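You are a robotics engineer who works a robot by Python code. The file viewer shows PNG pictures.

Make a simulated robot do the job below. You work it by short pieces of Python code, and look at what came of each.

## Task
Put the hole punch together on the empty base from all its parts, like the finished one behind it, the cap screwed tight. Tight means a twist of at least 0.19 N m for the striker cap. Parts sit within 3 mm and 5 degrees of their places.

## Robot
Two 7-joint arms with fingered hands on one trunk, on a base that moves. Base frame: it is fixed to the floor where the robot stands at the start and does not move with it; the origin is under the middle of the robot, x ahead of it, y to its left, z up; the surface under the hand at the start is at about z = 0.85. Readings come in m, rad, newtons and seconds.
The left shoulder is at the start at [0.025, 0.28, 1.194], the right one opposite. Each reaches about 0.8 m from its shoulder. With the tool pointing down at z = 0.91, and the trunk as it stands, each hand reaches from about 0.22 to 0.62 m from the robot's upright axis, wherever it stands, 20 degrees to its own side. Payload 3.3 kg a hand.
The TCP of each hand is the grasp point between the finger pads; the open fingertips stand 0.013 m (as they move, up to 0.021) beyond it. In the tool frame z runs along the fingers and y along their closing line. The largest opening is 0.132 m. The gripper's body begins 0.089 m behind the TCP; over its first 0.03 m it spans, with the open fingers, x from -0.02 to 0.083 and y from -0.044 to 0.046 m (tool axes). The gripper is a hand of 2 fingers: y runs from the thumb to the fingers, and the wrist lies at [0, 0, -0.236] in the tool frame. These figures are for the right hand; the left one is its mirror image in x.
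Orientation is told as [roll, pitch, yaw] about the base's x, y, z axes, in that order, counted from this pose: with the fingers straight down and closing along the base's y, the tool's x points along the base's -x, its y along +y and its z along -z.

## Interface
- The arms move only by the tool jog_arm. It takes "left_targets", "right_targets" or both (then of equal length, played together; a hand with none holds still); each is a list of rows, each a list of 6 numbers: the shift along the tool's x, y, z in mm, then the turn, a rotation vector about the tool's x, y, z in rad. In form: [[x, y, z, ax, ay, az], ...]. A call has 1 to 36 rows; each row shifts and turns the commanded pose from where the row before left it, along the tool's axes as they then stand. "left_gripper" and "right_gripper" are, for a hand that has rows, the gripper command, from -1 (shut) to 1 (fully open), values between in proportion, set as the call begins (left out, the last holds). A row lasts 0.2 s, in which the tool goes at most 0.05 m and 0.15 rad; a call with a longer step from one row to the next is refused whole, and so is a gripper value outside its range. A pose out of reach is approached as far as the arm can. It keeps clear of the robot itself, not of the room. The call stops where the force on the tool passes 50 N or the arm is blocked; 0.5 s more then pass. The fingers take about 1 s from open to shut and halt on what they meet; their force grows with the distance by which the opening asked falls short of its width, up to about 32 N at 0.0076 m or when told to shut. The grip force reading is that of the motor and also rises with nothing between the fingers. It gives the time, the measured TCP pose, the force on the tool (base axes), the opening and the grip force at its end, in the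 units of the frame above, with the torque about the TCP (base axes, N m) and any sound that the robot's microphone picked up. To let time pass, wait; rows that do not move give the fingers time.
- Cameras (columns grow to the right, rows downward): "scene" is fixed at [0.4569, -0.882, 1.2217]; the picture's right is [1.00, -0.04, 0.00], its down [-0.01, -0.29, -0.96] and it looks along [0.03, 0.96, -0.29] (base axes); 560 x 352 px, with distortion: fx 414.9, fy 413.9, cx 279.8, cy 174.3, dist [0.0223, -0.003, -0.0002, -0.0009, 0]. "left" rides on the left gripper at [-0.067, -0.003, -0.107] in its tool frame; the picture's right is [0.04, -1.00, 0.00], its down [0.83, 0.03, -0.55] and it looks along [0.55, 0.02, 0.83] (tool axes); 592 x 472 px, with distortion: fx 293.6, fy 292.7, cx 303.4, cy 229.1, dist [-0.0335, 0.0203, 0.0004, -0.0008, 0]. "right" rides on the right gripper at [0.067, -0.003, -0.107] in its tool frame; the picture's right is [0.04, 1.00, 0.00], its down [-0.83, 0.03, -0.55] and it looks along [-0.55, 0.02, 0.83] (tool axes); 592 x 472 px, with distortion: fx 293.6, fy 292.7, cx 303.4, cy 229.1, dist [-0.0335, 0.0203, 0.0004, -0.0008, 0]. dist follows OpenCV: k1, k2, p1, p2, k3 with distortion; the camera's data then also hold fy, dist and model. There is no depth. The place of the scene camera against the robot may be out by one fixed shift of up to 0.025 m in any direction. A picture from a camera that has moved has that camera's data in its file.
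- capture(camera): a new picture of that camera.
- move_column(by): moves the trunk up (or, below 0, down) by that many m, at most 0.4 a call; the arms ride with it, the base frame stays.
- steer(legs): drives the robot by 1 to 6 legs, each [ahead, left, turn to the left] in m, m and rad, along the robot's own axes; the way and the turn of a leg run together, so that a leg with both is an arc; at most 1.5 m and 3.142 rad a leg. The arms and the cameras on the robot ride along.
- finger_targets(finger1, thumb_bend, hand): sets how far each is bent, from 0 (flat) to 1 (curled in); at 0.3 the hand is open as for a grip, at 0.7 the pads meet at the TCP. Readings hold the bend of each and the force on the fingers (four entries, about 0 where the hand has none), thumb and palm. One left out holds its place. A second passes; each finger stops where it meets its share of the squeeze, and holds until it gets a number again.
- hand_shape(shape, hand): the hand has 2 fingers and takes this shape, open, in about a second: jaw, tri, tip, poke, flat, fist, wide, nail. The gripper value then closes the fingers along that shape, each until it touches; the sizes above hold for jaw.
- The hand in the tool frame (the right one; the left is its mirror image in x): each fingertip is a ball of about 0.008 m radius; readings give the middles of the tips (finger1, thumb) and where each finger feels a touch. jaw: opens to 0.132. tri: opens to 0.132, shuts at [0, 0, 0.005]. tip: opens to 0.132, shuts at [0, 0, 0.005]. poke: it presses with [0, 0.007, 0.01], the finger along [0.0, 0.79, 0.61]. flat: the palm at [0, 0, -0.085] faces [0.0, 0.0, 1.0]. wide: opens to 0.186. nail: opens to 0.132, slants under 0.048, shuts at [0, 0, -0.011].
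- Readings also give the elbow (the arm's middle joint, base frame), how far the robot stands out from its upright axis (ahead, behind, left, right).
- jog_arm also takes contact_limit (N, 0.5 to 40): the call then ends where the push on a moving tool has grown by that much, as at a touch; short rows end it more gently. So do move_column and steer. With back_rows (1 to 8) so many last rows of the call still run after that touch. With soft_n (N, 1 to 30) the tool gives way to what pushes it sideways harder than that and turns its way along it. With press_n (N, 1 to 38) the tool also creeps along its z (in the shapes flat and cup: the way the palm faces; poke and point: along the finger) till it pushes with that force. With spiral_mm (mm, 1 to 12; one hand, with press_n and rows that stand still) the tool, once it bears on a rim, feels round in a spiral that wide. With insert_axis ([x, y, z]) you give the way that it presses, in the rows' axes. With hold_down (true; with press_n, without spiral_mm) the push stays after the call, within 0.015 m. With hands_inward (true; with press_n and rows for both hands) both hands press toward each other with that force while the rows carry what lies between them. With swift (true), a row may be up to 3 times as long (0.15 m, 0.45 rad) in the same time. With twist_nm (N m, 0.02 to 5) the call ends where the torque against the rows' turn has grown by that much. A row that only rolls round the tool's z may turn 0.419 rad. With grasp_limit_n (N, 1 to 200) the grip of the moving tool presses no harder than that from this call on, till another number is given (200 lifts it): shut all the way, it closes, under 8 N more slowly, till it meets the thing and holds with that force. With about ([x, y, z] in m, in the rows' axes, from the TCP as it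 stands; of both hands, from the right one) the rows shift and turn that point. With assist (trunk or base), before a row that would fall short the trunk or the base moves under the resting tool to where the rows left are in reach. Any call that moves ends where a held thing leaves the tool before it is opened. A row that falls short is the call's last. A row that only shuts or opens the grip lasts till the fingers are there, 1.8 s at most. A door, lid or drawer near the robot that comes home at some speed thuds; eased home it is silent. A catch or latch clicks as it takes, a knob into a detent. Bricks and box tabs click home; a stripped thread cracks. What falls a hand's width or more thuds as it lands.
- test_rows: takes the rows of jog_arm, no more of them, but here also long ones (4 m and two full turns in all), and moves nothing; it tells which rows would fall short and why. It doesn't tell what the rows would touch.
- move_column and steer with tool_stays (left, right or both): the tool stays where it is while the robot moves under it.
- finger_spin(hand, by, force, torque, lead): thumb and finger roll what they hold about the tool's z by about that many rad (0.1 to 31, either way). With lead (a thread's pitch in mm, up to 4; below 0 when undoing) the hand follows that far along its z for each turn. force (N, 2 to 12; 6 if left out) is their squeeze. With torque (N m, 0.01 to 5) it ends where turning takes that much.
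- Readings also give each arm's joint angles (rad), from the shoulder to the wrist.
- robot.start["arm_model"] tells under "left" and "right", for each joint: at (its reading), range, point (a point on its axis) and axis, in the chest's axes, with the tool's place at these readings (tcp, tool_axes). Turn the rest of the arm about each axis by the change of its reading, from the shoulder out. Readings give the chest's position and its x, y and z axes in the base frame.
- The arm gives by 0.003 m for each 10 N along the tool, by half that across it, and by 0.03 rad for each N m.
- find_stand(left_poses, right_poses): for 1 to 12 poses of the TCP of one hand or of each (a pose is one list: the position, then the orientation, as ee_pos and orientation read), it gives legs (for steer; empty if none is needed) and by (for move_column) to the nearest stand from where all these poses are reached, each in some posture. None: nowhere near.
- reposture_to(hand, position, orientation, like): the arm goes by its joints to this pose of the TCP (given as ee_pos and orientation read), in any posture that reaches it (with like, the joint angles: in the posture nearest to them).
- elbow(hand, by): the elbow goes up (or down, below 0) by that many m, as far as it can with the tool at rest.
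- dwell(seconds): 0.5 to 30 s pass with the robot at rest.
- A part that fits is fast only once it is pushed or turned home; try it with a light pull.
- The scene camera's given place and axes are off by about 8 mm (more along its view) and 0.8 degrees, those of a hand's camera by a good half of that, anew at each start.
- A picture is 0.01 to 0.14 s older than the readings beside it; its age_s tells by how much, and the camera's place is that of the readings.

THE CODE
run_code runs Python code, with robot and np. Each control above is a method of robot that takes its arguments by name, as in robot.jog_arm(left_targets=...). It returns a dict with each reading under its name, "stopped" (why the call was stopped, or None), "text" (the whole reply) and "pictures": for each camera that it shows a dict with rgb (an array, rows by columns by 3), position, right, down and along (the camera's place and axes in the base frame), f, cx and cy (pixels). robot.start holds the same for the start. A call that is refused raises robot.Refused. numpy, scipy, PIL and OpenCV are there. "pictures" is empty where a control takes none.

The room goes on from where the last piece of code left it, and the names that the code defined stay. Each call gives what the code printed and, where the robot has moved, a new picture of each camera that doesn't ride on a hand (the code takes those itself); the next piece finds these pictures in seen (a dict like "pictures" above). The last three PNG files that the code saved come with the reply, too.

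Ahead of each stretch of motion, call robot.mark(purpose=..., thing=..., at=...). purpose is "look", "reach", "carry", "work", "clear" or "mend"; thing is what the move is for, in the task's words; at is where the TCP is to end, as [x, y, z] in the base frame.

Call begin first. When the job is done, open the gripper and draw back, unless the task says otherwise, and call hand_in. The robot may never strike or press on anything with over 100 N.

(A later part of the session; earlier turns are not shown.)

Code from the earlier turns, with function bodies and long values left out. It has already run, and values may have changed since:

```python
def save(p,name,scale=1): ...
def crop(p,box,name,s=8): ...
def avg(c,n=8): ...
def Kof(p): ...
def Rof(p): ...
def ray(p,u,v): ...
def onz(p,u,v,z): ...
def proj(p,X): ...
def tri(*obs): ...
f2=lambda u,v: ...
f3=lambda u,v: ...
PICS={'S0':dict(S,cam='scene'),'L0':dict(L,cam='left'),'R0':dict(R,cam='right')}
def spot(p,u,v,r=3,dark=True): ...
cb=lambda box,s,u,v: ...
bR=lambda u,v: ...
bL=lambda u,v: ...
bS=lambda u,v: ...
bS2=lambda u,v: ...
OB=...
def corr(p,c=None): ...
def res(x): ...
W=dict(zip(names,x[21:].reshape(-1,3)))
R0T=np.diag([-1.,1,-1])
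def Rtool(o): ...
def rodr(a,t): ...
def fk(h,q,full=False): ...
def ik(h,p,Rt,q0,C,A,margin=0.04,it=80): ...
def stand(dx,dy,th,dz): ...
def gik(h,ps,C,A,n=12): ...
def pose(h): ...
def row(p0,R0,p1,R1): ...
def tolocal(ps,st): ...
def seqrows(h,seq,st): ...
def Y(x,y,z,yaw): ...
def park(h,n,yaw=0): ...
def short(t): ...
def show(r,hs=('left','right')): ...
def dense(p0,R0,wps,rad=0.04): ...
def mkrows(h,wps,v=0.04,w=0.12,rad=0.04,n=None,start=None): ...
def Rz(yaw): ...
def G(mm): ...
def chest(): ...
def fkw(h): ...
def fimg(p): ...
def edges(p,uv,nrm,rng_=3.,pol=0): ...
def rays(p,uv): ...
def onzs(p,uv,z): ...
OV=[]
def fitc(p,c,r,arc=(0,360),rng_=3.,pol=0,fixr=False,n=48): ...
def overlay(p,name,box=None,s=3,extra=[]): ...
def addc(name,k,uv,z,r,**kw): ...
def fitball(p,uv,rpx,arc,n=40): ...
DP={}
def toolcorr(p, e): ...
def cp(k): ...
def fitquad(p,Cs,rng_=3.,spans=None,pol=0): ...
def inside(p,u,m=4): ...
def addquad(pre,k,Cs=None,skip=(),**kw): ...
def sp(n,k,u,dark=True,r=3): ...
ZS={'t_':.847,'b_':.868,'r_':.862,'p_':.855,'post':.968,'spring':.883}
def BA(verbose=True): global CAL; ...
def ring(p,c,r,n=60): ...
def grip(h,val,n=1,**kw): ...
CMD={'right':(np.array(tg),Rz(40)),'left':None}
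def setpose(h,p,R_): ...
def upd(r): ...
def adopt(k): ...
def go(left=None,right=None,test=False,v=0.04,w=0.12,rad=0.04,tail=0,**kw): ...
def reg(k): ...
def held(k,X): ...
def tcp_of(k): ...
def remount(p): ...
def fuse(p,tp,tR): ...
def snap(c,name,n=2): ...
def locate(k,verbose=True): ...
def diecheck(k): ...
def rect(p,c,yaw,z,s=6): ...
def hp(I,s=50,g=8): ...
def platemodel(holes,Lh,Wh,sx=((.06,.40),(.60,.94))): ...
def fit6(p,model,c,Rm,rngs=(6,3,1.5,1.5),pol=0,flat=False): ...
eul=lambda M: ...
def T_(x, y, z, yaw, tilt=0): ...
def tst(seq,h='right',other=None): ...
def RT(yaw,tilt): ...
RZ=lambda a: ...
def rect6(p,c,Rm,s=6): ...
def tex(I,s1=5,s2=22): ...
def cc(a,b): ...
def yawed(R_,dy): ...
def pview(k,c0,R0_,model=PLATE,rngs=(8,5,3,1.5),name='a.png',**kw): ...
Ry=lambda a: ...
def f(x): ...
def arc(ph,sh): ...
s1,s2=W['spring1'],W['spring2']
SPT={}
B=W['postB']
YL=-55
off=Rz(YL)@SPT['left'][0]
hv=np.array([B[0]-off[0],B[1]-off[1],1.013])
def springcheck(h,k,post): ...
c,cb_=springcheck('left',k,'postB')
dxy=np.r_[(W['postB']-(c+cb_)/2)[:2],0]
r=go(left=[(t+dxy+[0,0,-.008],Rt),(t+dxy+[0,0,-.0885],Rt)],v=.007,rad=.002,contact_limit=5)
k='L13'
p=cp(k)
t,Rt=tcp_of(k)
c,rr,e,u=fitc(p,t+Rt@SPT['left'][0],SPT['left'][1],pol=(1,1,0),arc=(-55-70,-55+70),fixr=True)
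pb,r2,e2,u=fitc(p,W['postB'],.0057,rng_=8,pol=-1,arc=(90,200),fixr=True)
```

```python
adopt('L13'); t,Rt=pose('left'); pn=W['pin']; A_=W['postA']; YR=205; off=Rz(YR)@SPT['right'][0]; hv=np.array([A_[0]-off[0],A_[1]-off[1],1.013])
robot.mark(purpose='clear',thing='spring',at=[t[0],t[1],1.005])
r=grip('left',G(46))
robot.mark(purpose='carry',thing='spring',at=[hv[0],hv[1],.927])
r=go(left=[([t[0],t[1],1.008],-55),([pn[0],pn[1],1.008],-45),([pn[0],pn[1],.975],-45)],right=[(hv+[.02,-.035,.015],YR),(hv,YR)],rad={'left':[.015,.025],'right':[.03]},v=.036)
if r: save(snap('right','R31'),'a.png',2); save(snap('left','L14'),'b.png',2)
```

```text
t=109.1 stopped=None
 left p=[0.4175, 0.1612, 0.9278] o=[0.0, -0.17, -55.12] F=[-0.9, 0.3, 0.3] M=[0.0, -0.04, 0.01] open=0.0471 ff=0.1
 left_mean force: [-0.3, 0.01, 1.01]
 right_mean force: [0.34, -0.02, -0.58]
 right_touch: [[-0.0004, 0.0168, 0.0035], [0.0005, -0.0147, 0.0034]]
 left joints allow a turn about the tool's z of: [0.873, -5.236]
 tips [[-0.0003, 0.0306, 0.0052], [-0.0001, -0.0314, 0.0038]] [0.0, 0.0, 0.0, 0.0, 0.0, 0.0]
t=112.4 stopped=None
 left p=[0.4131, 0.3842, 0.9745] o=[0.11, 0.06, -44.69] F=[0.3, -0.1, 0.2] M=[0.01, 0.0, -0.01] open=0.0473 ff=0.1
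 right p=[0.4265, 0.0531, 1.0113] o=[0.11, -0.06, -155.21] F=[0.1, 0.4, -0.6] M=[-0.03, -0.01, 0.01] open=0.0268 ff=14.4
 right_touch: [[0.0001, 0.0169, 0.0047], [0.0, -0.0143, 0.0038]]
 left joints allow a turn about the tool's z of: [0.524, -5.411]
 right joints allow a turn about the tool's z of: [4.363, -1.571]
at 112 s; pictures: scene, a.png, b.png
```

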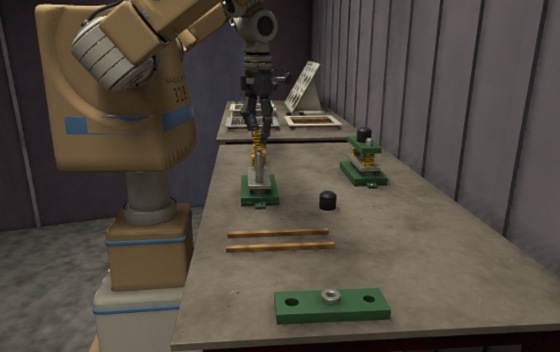

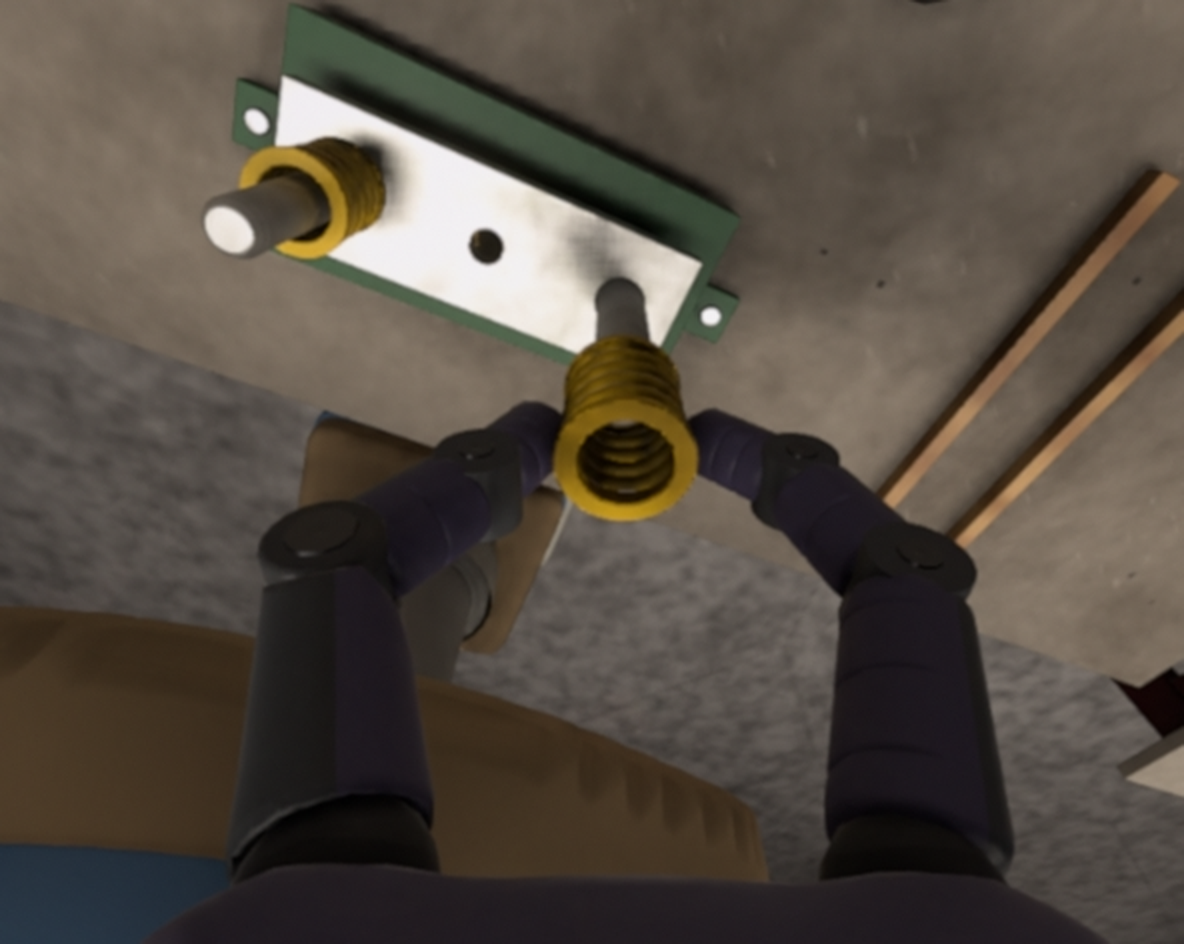

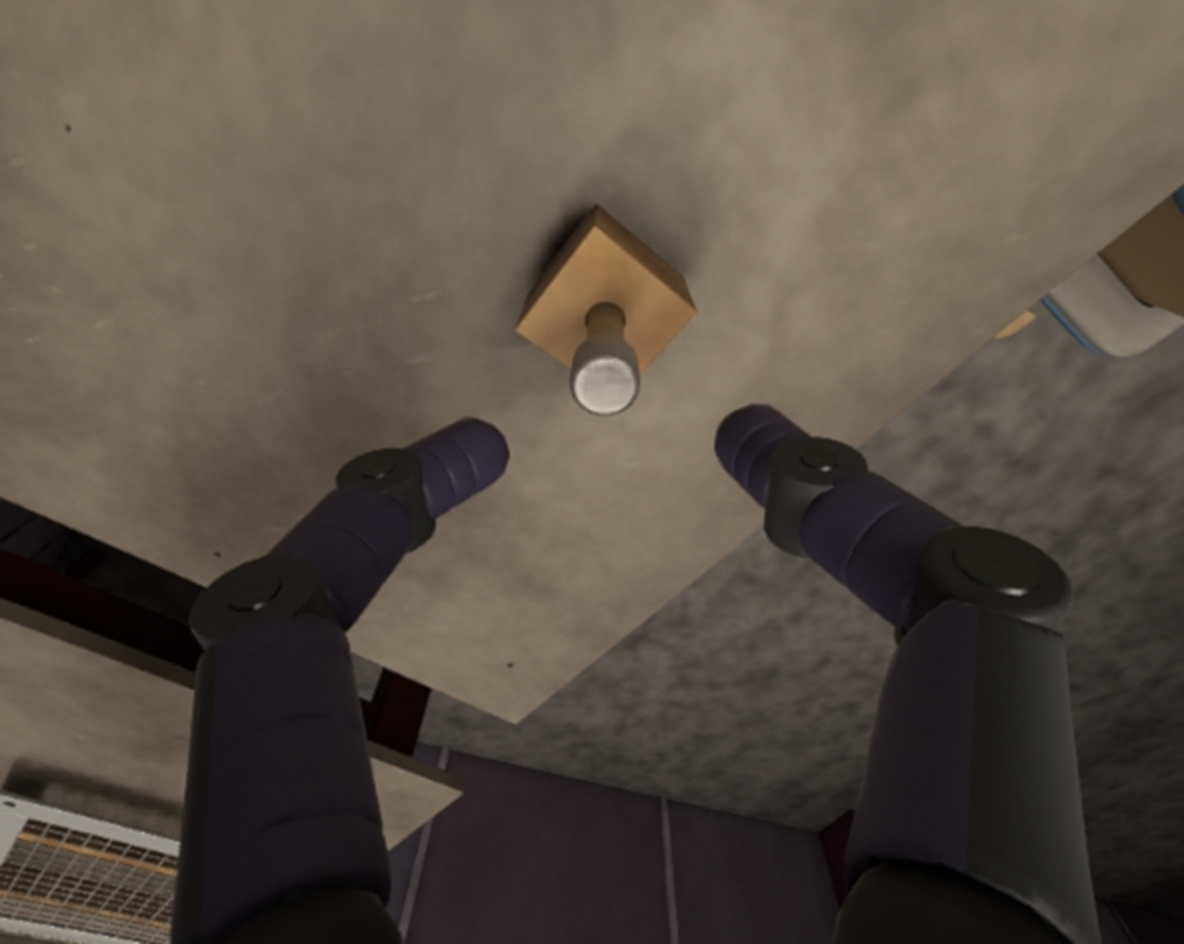

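```python
k='R31'; DP[k]=np.zeros(6)
addc('postB',k,f2(229,229),ZS['post'],.0057,pol=-1); addc('screwA',k,f2(710,316),.858,.0042,pol=-1); addc('screwB',k,f2(256,121),.858,.0042,pol=-1)
sp('t_sp1',k,(824,252),r=3); sp('t_sp2',k,(881,284),r=3); sp('t_sp6',k,(1137,281),r=3)
OB['b_c2'][k]=f2(740,217); OB['b_c3'][k]=f2(291,4.5); OV.clear(); locate(k)
p=cp(k); mh,rr,e,_=fitc(p,W['m_hole'],.0066,pol=1); print('plate mid hole',mh,W['m_hole'])
st,rr,e,_=fitc(p,[*W['postB'][:2],.9335],.016,pol=(-1,-1,2),arc=(10,170)); print('spring B top',st,rr*2,W['postB'])
c,cb_=springcheck('right',k,'postA')
```

```text
postB R31 [0.4184 0.1583 0.971 ] dia 11.4 err 0.11
screwA R31 [0.4276 0.0017 0.858 ] dia 8.6 err 0.13
screwB R31 [0.4147 0.2063 0.858 ] dia 8.5 err 0.08
R31 tcp [0.4263 0.0532 1.0116] [   0.1032   -0.0251 -155.3319] dp [ 0.0003  0.0005  0.0009  0.0002 -0.0004 -0.0012] {'t_sp1': [-0.3, 0.2], 't_sp2': [-0.1, -0.0], 'screwA': [-0.2, 0.0], 'b_c2': [0.4, 0.1], 'b_c3': [-1.2, -1.1], 'postB': [0.0, 0.0], 't_sp6': [0.1, 0.1], 'screwB': [0.5, 0.1]}
plate mid hole [0.4215 0.105  0.8962] [0.4217 0.1045 0.8962]
spring B top [0.4179 0.1594 0.9335] 0.032559767004097406 [0.4183 0.1593 0.971 ]
tcp [0.4263 0.0532 1.0116] top [0.4268 0.0513 1.0168] 0.022154709595277405 pred [0.4267 0.0508 1.0168] bottom [0.427  0.0513 0.9798] post [0.425  0.0496 0.9711]
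at 112 s; pictures: a.png
```

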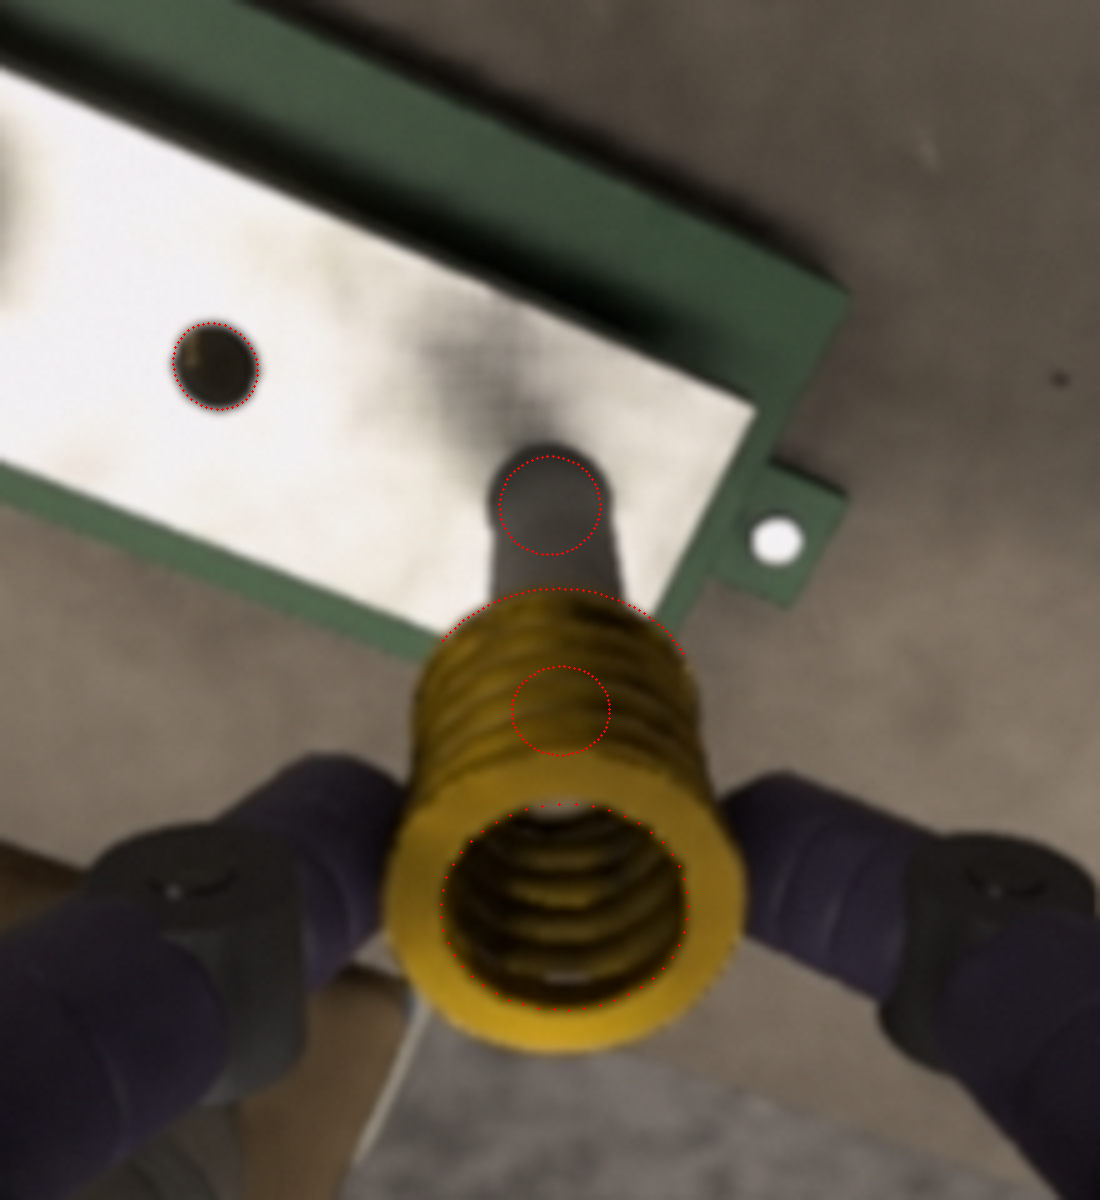

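```python
adopt('R31'); t,Rt=pose('right'); dxy=np.r_[(W['postA']-(c+cb_)/2)[:2],0]+[-.0004,-.0004,0]
r=go(right=[(t+dxy+[0,0,-.005],Rt),(t+dxy+[0,0,-.0855],Rt)],v=.007,rad=.002,contact_limit=6)
k='R32'; snap('right',k); DP[k]=np.zeros(6); p=cp(k); t,Rt=tcp_of(k)
c,rr,e,u=fitc(p,t+Rt@SPT['right'][0],SPT['right'][1],pol=(1,1,0),arc=(25-70,25+70),fixr=True); pb,r2,e2,u=fitc(p,W['postA'],.0073,rng_=8,pol=-1,arc=(150,260),fixr=True); print(c,pb,e,e2)
overlay(p,'a.png',None,2)
```

```text
t=116.9 stopped=stopped in row 15 (right hand): the force on the tool changed by as much as was asked; the commanded pose now lies on the row's line, as far along as the tool got
 right p=[0.4255, 0.0506, 0.9293] o=[0.11, -0.06, -155.21] F=[0.4, -0.5, 1.6] M=[0.02, 0.01, 0.03] open=0.0273 ff=13.7
 right_touch: [[0.0005, 0.0175, 0.004], [0.0005, -0.0134, 0.0037]]
 right joints allow a turn about the tool's z of: [4.363, -1.571]
 stopped in row 15 (right hand): the force on the tool changed by as much as was asked; the commanded pose now lies on the row's line, as far along as the tool got
[0.425  0.0489 0.9335] [0.4259 0.0483 0.9711] 0.1973772670962586 0.16383595063349973
at 117 s; pictures: scene, a.png
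```

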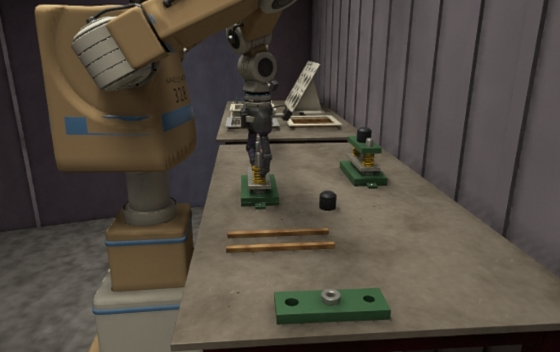

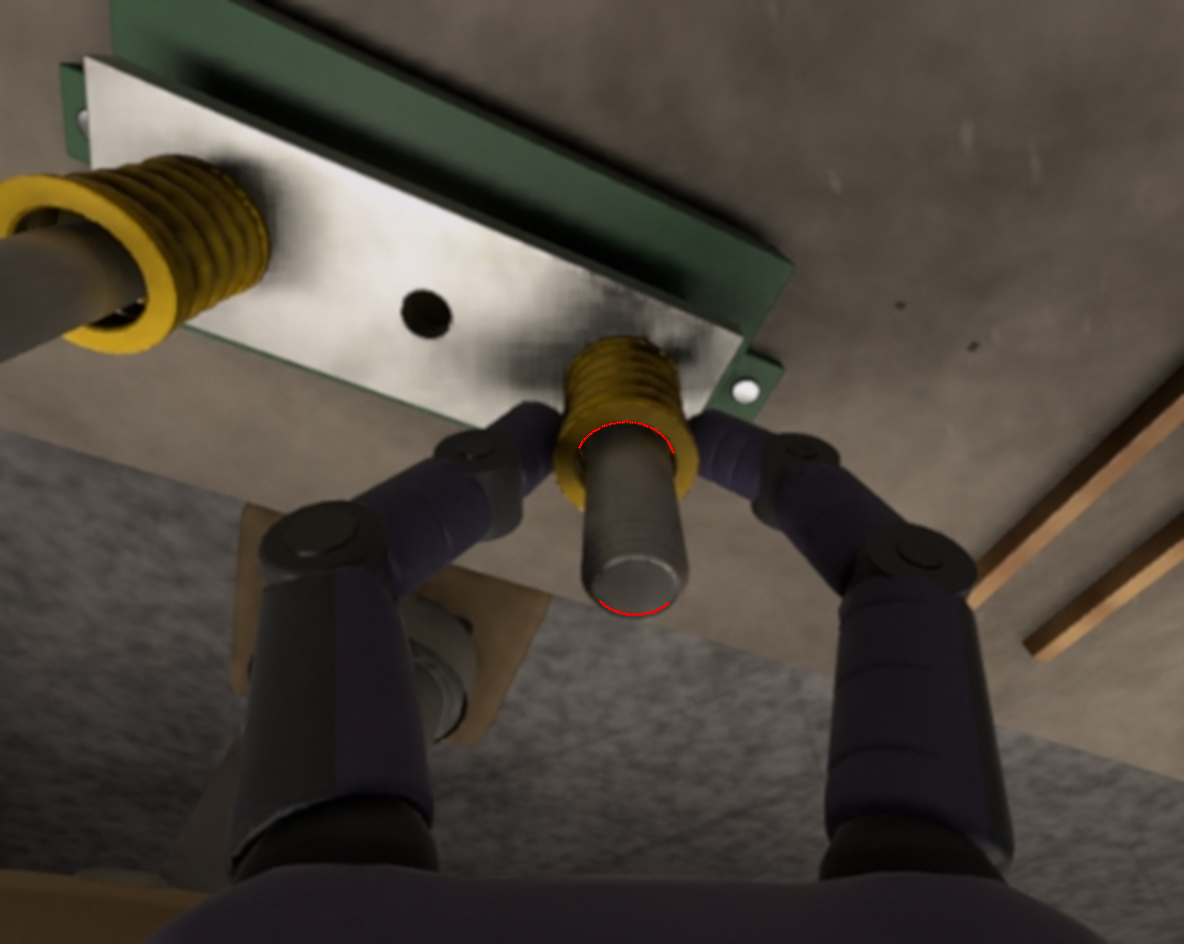

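```python
adopt('R32'); t,Rt=pose('right'); bc=(W['r_big']+W['r_small'])/2; dv=W['r_big']-W['r_small']; YB=np.rad2deg(np.arctan2(dv[1],dv[0]))%360; print(bc,YB)
print(tst([Y(t[0],t[1],1.008,205),Y(bc[0],bc[1],1.0,YB),Y(bc[0],bc[1],.864,YB),Y(bc[0],bc[1]+.05,.95,YB+10),Y(.46,-.05,1.01,255),Y(.4216,.1045,1.01,273.6),Y(.4216,.1045,.945,273.6)]))
robot.mark(purpose='clear',thing='spring',at=[t[0],t[1],1.005])
r=grip('right',G(68))
robot.mark(purpose='reach',thing='green bar',at=[bc[0],bc[1],.865])
r=go(right=[([t[0],t[1],1.008],205),([t[0]+.02,t[1]-.08,1.008],201),([bc[0],bc[1],.96],YB),([bc[0],bc[1],.90],YB)],rad=[.015,.04,.04])
BAR=platemodel([(.055,.0096),(-.055,.0079)],.078,.0268)
if r: c,Rm=pview('R33',bc,RZ(YB),model=BAR)
```

```text
[ 0.5371 -0.3878  0.8656] 182.70528838655804
every row is in reach
t=118.1 stopped=None
 right p=[0.4243, 0.0503, 0.9277] o=[0.11, -0.06, -155.21] F=[-0.4, -0.4, 0.7] M=[0.01, 0.03, 0.01] open=0.0677 ff=0.1
 left_mean force: [0.09, -0.14, -0.29]
 right_mean force: [-0.13, -0.17, 0.88]
 right joints allow a turn about the tool's z of: [4.363, -1.571]
 tips [[-0.0002, 0.0421, 0.0051], [-0.0002, -0.0433, 0.005]] [0.1, 0.0, 0.1, 0.0, 0.0, 0.1]
t=122.6 stopped=None
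 right p=[0.5353, -0.387, 0.899] o=[0.0, -0.29, -177.33] F=[0.0, 1.0, 0.1] M=[0.0, 0.01, 0.0] open=0.0679 ff=0.1
 right joints allow a turn about the tool's z of: [5.585, -0.349]
R33 [ 0.5363 -0.3884  0.8644] [  -0.0429   -0.5845 -177.3366] err 0.16 153 tcp [ 0.5345 -0.3883  0.8993] pinch in plate [ 0.0021 -0.0002  0.0304]
at 123 s; pictures: scene, a.png
```

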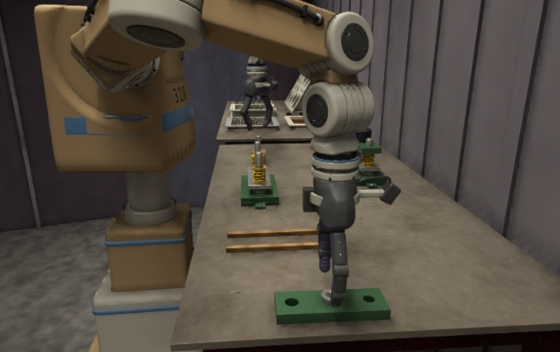

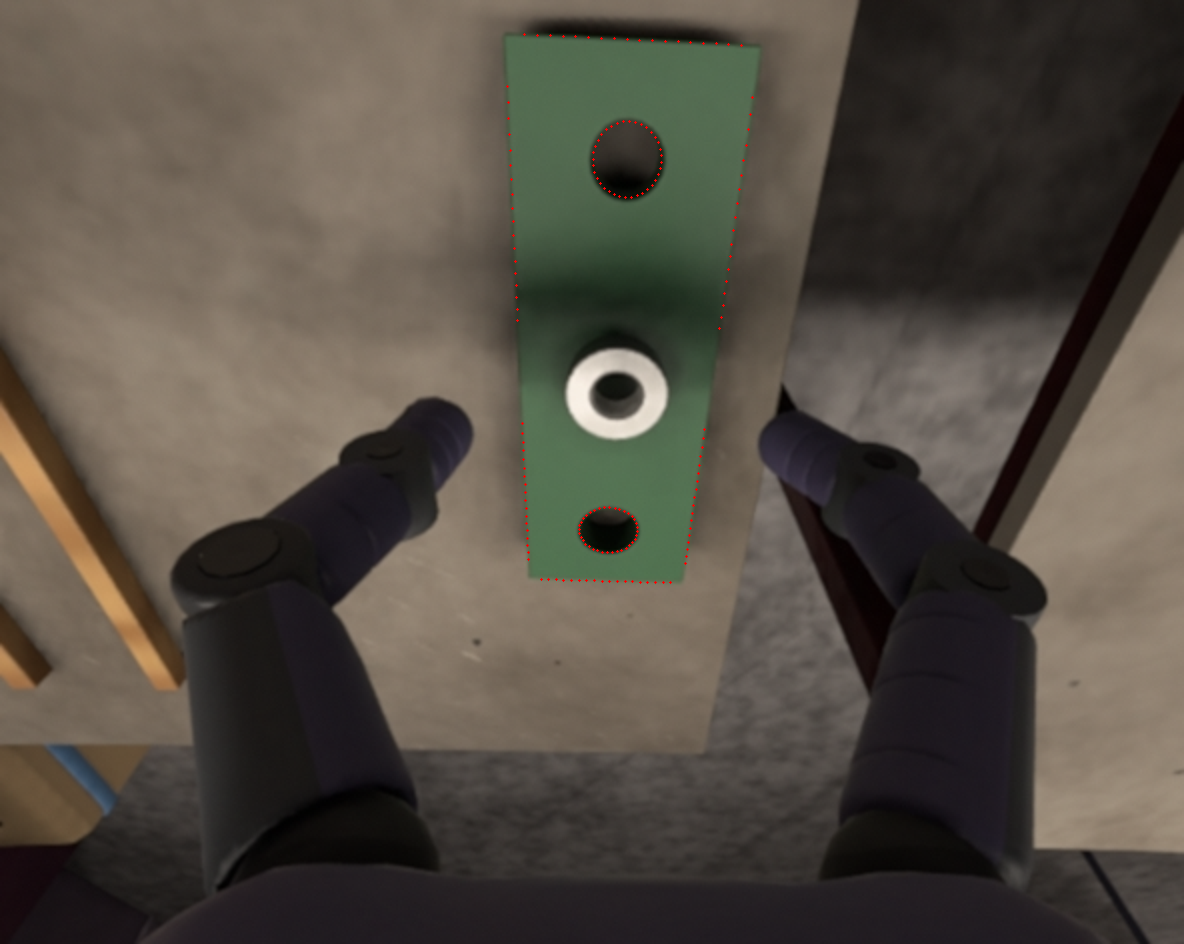

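```python
BAR=platemodel([(.055,.0101),(-.055,.0085)],.0783,.0268)
c,Rm,e,n=fit6(cp('R33'),BAR,c,Rm,rngs=(2,1.5)); OV.clear(); print(c,eul(Rm),e)
adopt('R33'); yw=eul(Rm)[2]; com=c-.0006*Rm[:,0]
r=go(right=[([com[0],com[1],.870],yw)],v=.016)
r=go(right=[([com[0],com[1],.860],yw)],v=.004,contact_limit=3)
r=grip('right',-1,grasp_limit_n=32,press_n=2); CMD['right']=None; upd(r)
c,Rm=pview('R34',c,Rm,model=BAR,rngs=(5,3,1.5))
```

```text
[ 0.5361 -0.3884  0.864 ] [   0.2108   -0.4769 -177.3283] 0.1486050975087685
t=123.8 stopped=None
 right p=[0.5388, -0.3875, 0.8707] o=[0.29, -0.06, -177.67] F=[0.7, 0.5, -0.3] M=[0.02, 0.01, 0.0] open=0.0679 ff=0.1
 right joints allow a turn about the tool's z of: [5.585, -0.349]
t=125.3 stopped=stopped in row 5 (right hand): the force on the tool changed by as much as was asked; the commanded pose now lies on the row's line, as far along as the tool got
 right p=[0.5392, -0.3868, 0.8636] o=[0.29, -0.06, -177.67] F=[0.9, 0.8, 0.6] M=[0.0, 0.05, -0.01] open=0.068 ff=0.2
 right joints allow a turn about the tool's z of: [5.585, -0.349]
 stopped in row 5 (right hand): the force on the tool changed by as much as was asked; the commanded pose now lies on the row's line, as far along as the tool got
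t=126.8 stopped=None
 right p=[0.5388, -0.3866, 0.8629] o=[0.34, -0.06, -177.67] F=[-0.6, 0.5, -0.1] M=[-0.05, -0.01, -0.02] open=0.0483 ff=31.9
 right_touch: [[-0.0004, 0.0295, 0.0052], [0.0007, -0.0265, 0.0037]]
 right joints allow a turn about the tool's z of: [5.585, -0.349]
 tips [[0.0002, 0.0329, 0.0044], [-0.0001, -0.0314, 0.0035]] [31.3, 0.0, 0.0, 0.0, 31.6, 0.1]
R34 [ 0.5365 -0.3879  0.8647] [   0.1391   -0.3165 -177.2299] err 0.20 172 tcp [ 0.5382 -0.3861  0.8633] pinch in plate [-0.0018 -0.0016 -0.0059]
at 127 s; pictures: scene, a.png
```

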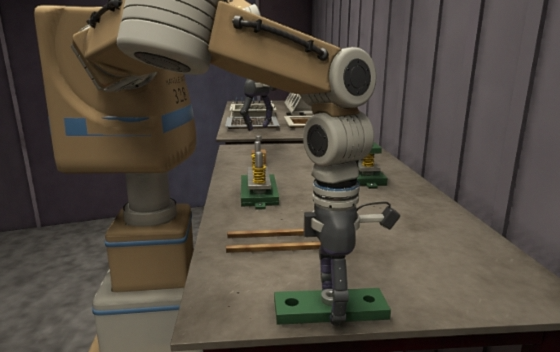

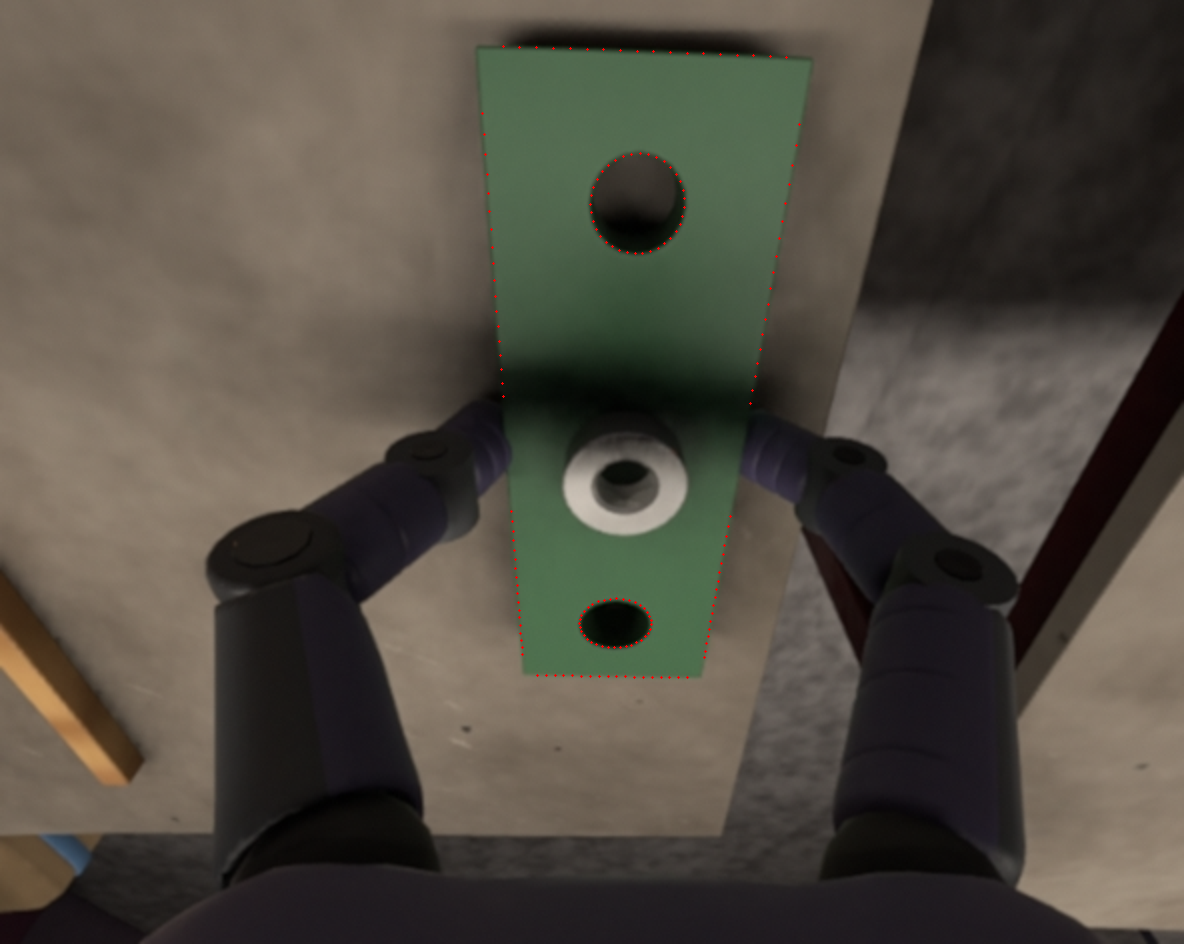

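```python
adopt('R34'); t,Rt=pose('right')
robot.mark(purpose='carry',thing='green bar',at=[.4216,.1045,.948])
r=go(right=[([t[0],t[1]+.004,.882],182.5),([t[0]-.012,t[1]+.07,.897],192)],v=.018,rad=.012)
Rm0=RZ(192.3)
c,Rm=pview('R35',lambda t,Rt:t+Rt@[0,0,.0045]-Rm0@[-.0018,-.0016,-.0055],Rm0,model=BAR,rngs=(5,3,1.5))
```

```text
t=128.6 stopped=None
 right p=[0.5261, -0.3159, 0.8957] o=[-0.34, 0.0, -167.7] F=[0.2, 0.1, -9.2] M=[0.02, 0.0, 0.01] open=0.0484 ff=32.3
 right_touch: [[0.0004, 0.0281, 0.005], [0.0, -0.0265, 0.0044]]
 right joints allow a turn about the tool's z of: [5.411, -0.524]
R35 [ 0.5253 -0.3183  0.8978] [  -0.8125    2.4914 -167.3475] err 0.21 164 tcp [ 0.5263 -0.3165  0.8956] pinch in plate [-0.0011 -0.0015 -0.0069]
at 129 s; pictures: scene, a.png
```

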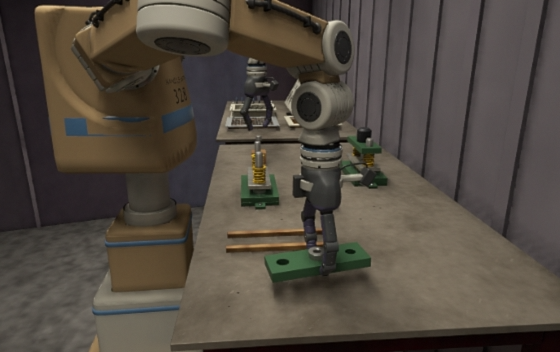

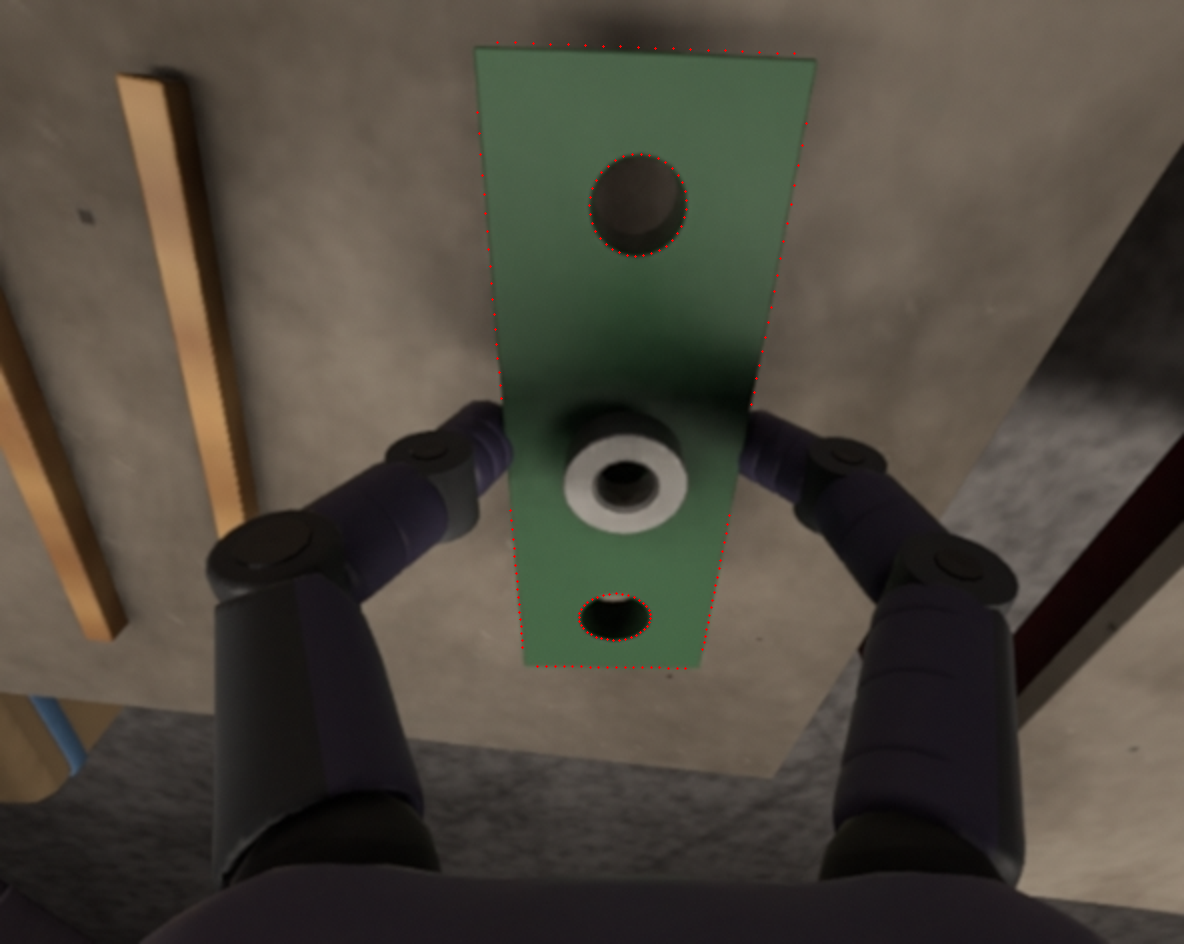

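```python
adopt('R35'); mid=(W['postA']+W['postB'])/2
Rh=Rz(273.6); off=Rh@held('R35',c); hv=np.array([mid[0]-off[0],mid[1]-off[1],.999]); print(hv)
r=go(right=[([.48,-.10,1.015],240),(hv+[.005,-.015,.016],272),(hv,273.6)],v=.032,w=.12,rad=[.06,.012])
if r:
    Rm0=RZ(-86.4)@Ry(2.5)
    c,Rm=pview('R36',lambda t,Rt:t+Rt@[0,0,.0045]-Rm0@[-.0015,-.0016,-.006],Rm0,model=BAR,rngs=(6,4,3,1.5))
    crop(snap('scene','S7'),(220,90,310,215),'b.png',8)
```

```text
[0.42   0.1057 0.999 ]
t=133.1 stopped=None
 right p=[0.4208, 0.1053, 0.9991] o=[-0.17, 0.23, -86.75] F=[-0.2, 0.2, -10.3] M=[0.01, 0.02, 0.04] open=0.048 ff=32.0
 right_touch: [[-0.0005, 0.0287, 0.0053], [-0.0007, -0.0244, 0.0045]]
 right joints allow a turn about the tool's z of: [5.76, -0.524]
R36 [0.4226 0.1043 0.9996] [ -0.5769   3.9923 -86.4406] err 0.16 168 tcp [0.4209 0.1056 0.9983] pinch in plate [-0.001  -0.0016 -0.0058]
at 133 s; pictures: scene, a.png, b.png
```

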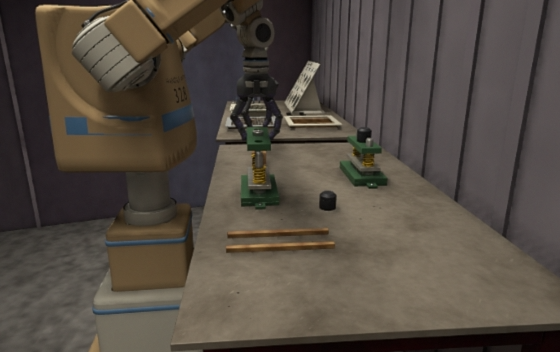

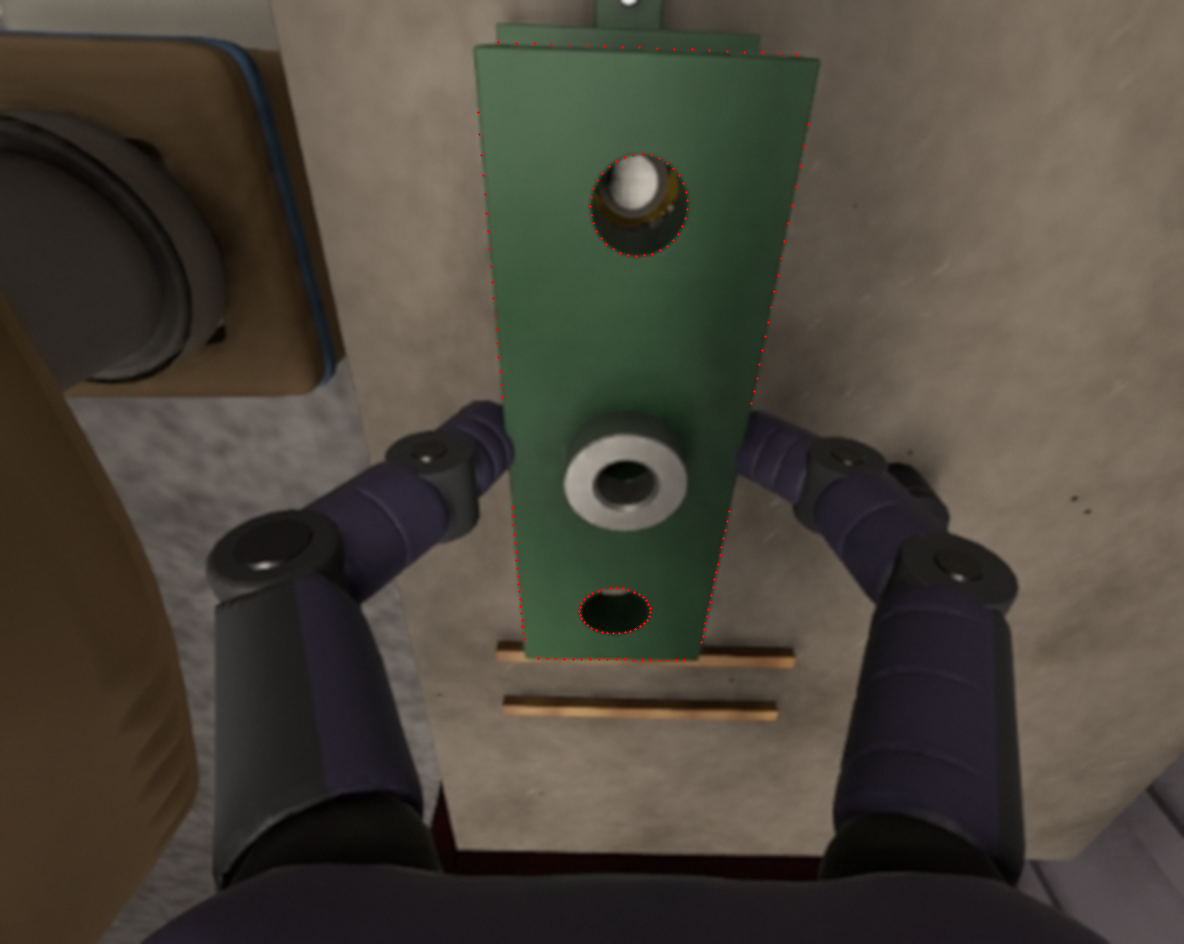

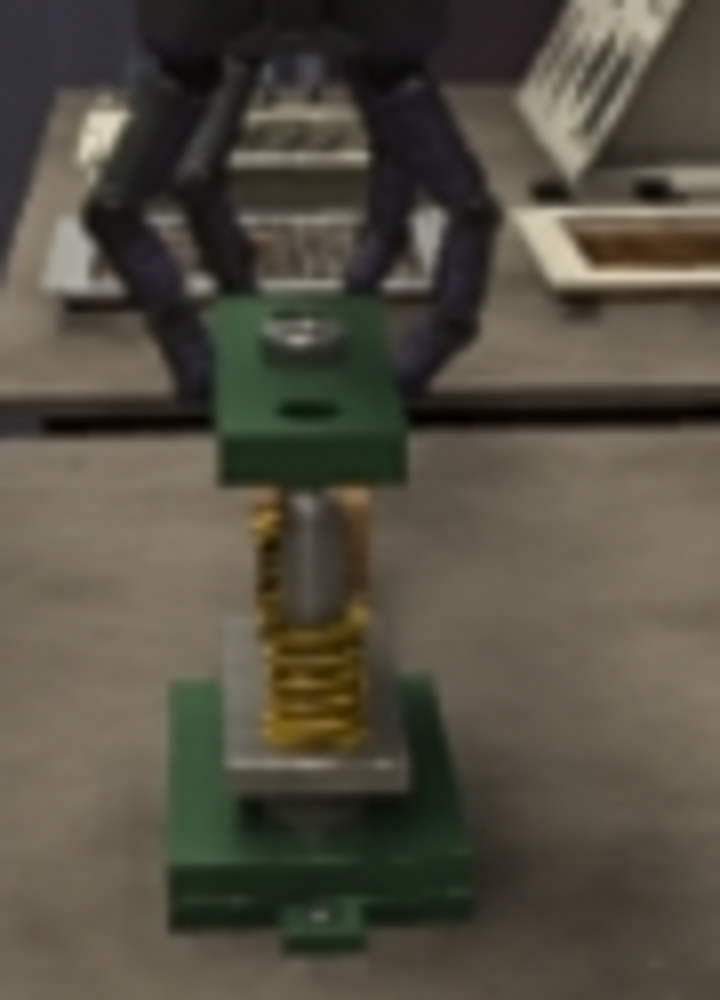

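```python
k='R36'
addc('postB',k,f2(634,182),ZS['post'],.0057,pol=-1,arc=(150,390),fixr=True)
OB['b_c4'][k]=f2(497.5,23.5); OB['b_c3'][k]=f2(759.5,35)
W['t_sp10']=onz(cp('R25'),*spot(PICS['R25'],*f2(1101,520)),ZS['t_']); W['t_sp11']=onz(cp('R25'),*spot(PICS['R25'],*f2(1087,507)),ZS['t_'])
for n,u,u2 in (('t_sp10',(1101,520),(1088,511)),('t_sp11',(1087,507),(1074,498))): sp(n,'R25',u); sp(n,k,u2)
sp('t_sp7',k,(910,452))
OV.clear(); locate(k); p=cp(k); t,Rt=tcp_of(k)
c,Rm,e,n=fit6(p,BAR,c,Rm,rngs=(3,1.5,1.5)); print(c,eul(Rm),e)
pb,rr,e,_=fitc(p,W['postB'],.0057,pol=-1,arc=(150,390),fixr=True)
for nm,x_,post in (('big',.055,W['postA']),('small',-.055,W['postB'])): print(nm,c+Rm@[x_,0,0]-post,c+Rm@[x_,0,-.0155]-post)
print(pb-W['postB'])
overlay(p,'a.png',(220,0,420,150),7)
```

```text
postB R36 [0.419  0.1592 0.971 ] dia 11.4 err 0.13
R36 tcp [0.4202 0.1059 1.0001] [ -0.097    0.2911 -86.6453] dp [-0.0006  0.0003  0.0018  0.0004 -0.0006  0.0016] {'b_c3': [0.2, -0.1], 'b_c4': [-1.6, 0.1], 'postB': [-0.1, 0.0], 't_sp7': [17.8, 65.5], 't_sp10': [0.2, -0.0], 't_sp11': [-0.0, 0.0]}
[0.422  0.1046 1.0013] [ -0.5211   4.0271 -86.3516] 0.17321719228927782
big [0.0004 0.0002 0.0264] [0.0002 0.0013 0.0109]
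small [0.0002 0.     0.0342] [-0.      0.0011  0.0187]
[ 0.0001 -0.      0.    ]
at 133 s; pictures: a.png
```

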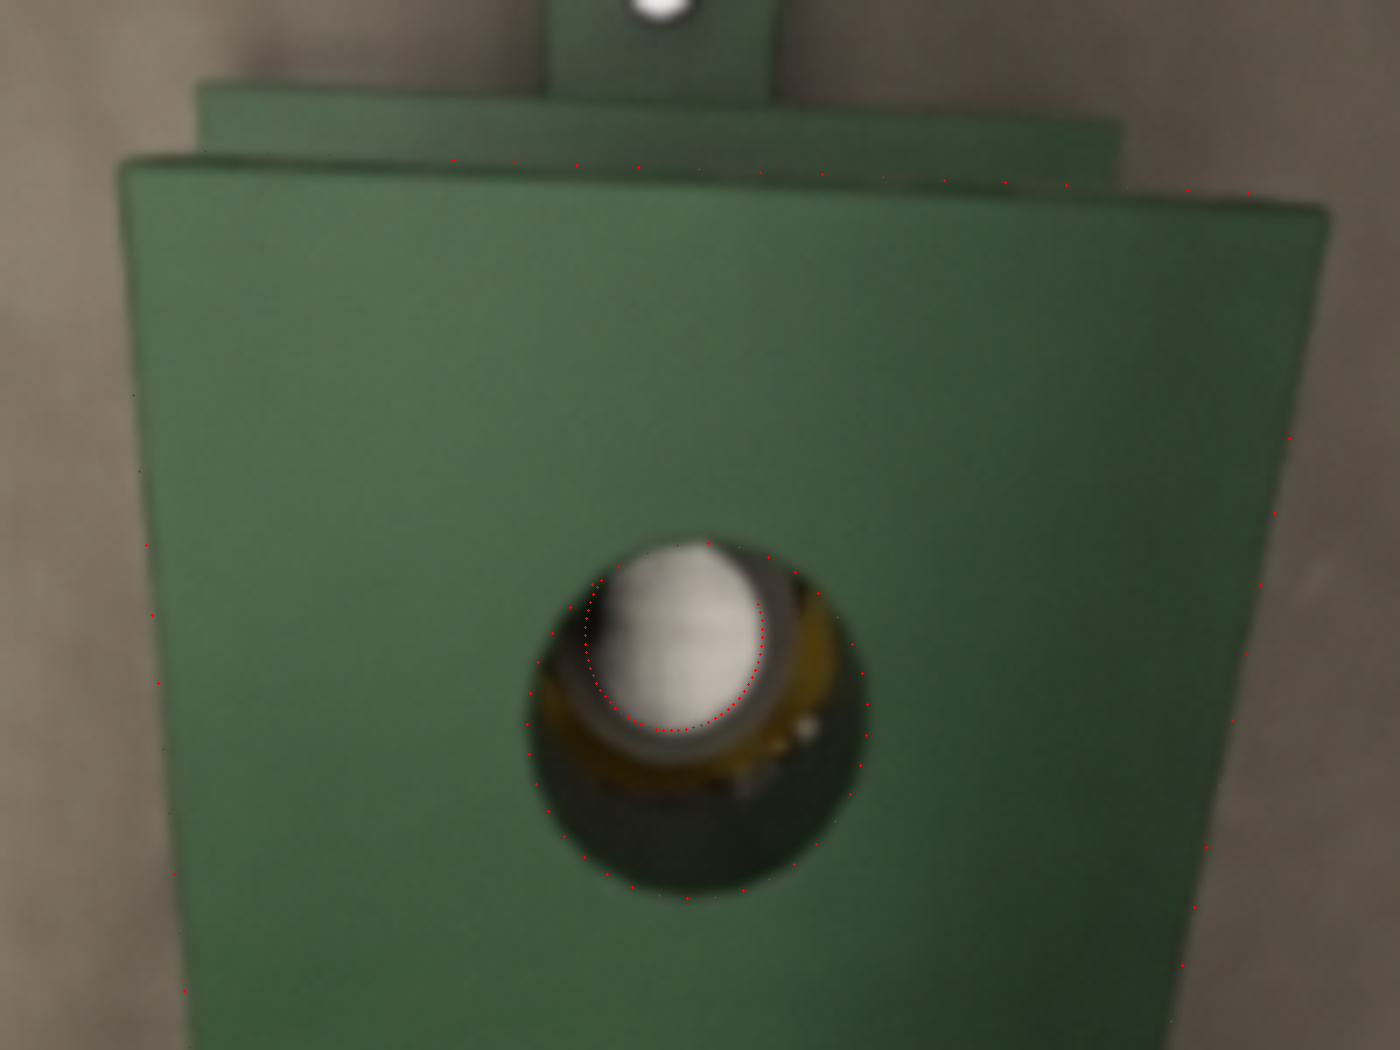

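```python
OB['t_sp7'].pop('R36'); adopt('R36'); t,Rt=pose('right')
dR=RZ(-86.45)@Ry(-.3)@Rm.T; Rn=dR@Rt; tn=np.array([mid[0],mid[1]-.0003,.9905])+dR@(t-c)
r=go(right=[(tn,Rn)],v=.006,w=.04)
Rm0=RZ(-86.4); k='R37'
c,Rm=pview(k,lambda t,Rt:t+Rt@[0,0,.0045]-Rm0@[-.001,-.0016,-.006],Rm0,model=BAR,rngs=(6,4,3,1.5))
p=cp(k); pb,rr,e,_=fitc(p,W['postB'],.0057,pol=-1,rng_=5,arc=(150,390),fixr=True); print(pb,W['postB'],e)
sh=W['postB']-pb
for nm,x_,post in (('big',.055,W['postA']),('small',-.055,W['postB'])): print(nm,c+Rm@[x_,0,0]+sh-post,c+Rm@[x_,0,-.0155]+sh-post)
overlay(p,'b.png',(220,0,420,150),7)
```

```text
t=134.7 stopped=None
 right p=[0.4209, 0.1045, 0.9894] o=[0.52, -4.24, -86.63] F=[0.6, -0.4, -10.3] M=[0.04, 0.04, -0.03] open=0.048 ff=32.3
 right_touch: [[0.0001, 0.029, 0.0048], [0.0002, -0.0245, 0.0042]]
 right joints allow a turn about the tool's z of: [5.76, 0.0]
R37 [0.4218 0.1032 0.9903] [  0.0132  -0.0627 -86.3064] err 0.19 173 tcp [0.4201 0.1045 0.9892] pinch in plate [-0.001  -0.0016 -0.0056]
[0.4194 0.1585 0.971 ] [0.4183 0.1593 0.971 ] 0.1334908329268099
big [-0.0008 -0.0005  0.0193] [-0.0008 -0.0005  0.0038]
small [-0.0012 -0.0004  0.0193] [-0.0012 -0.0004  0.0038]
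at 135 s; pictures: scene, a.png, b.png
```

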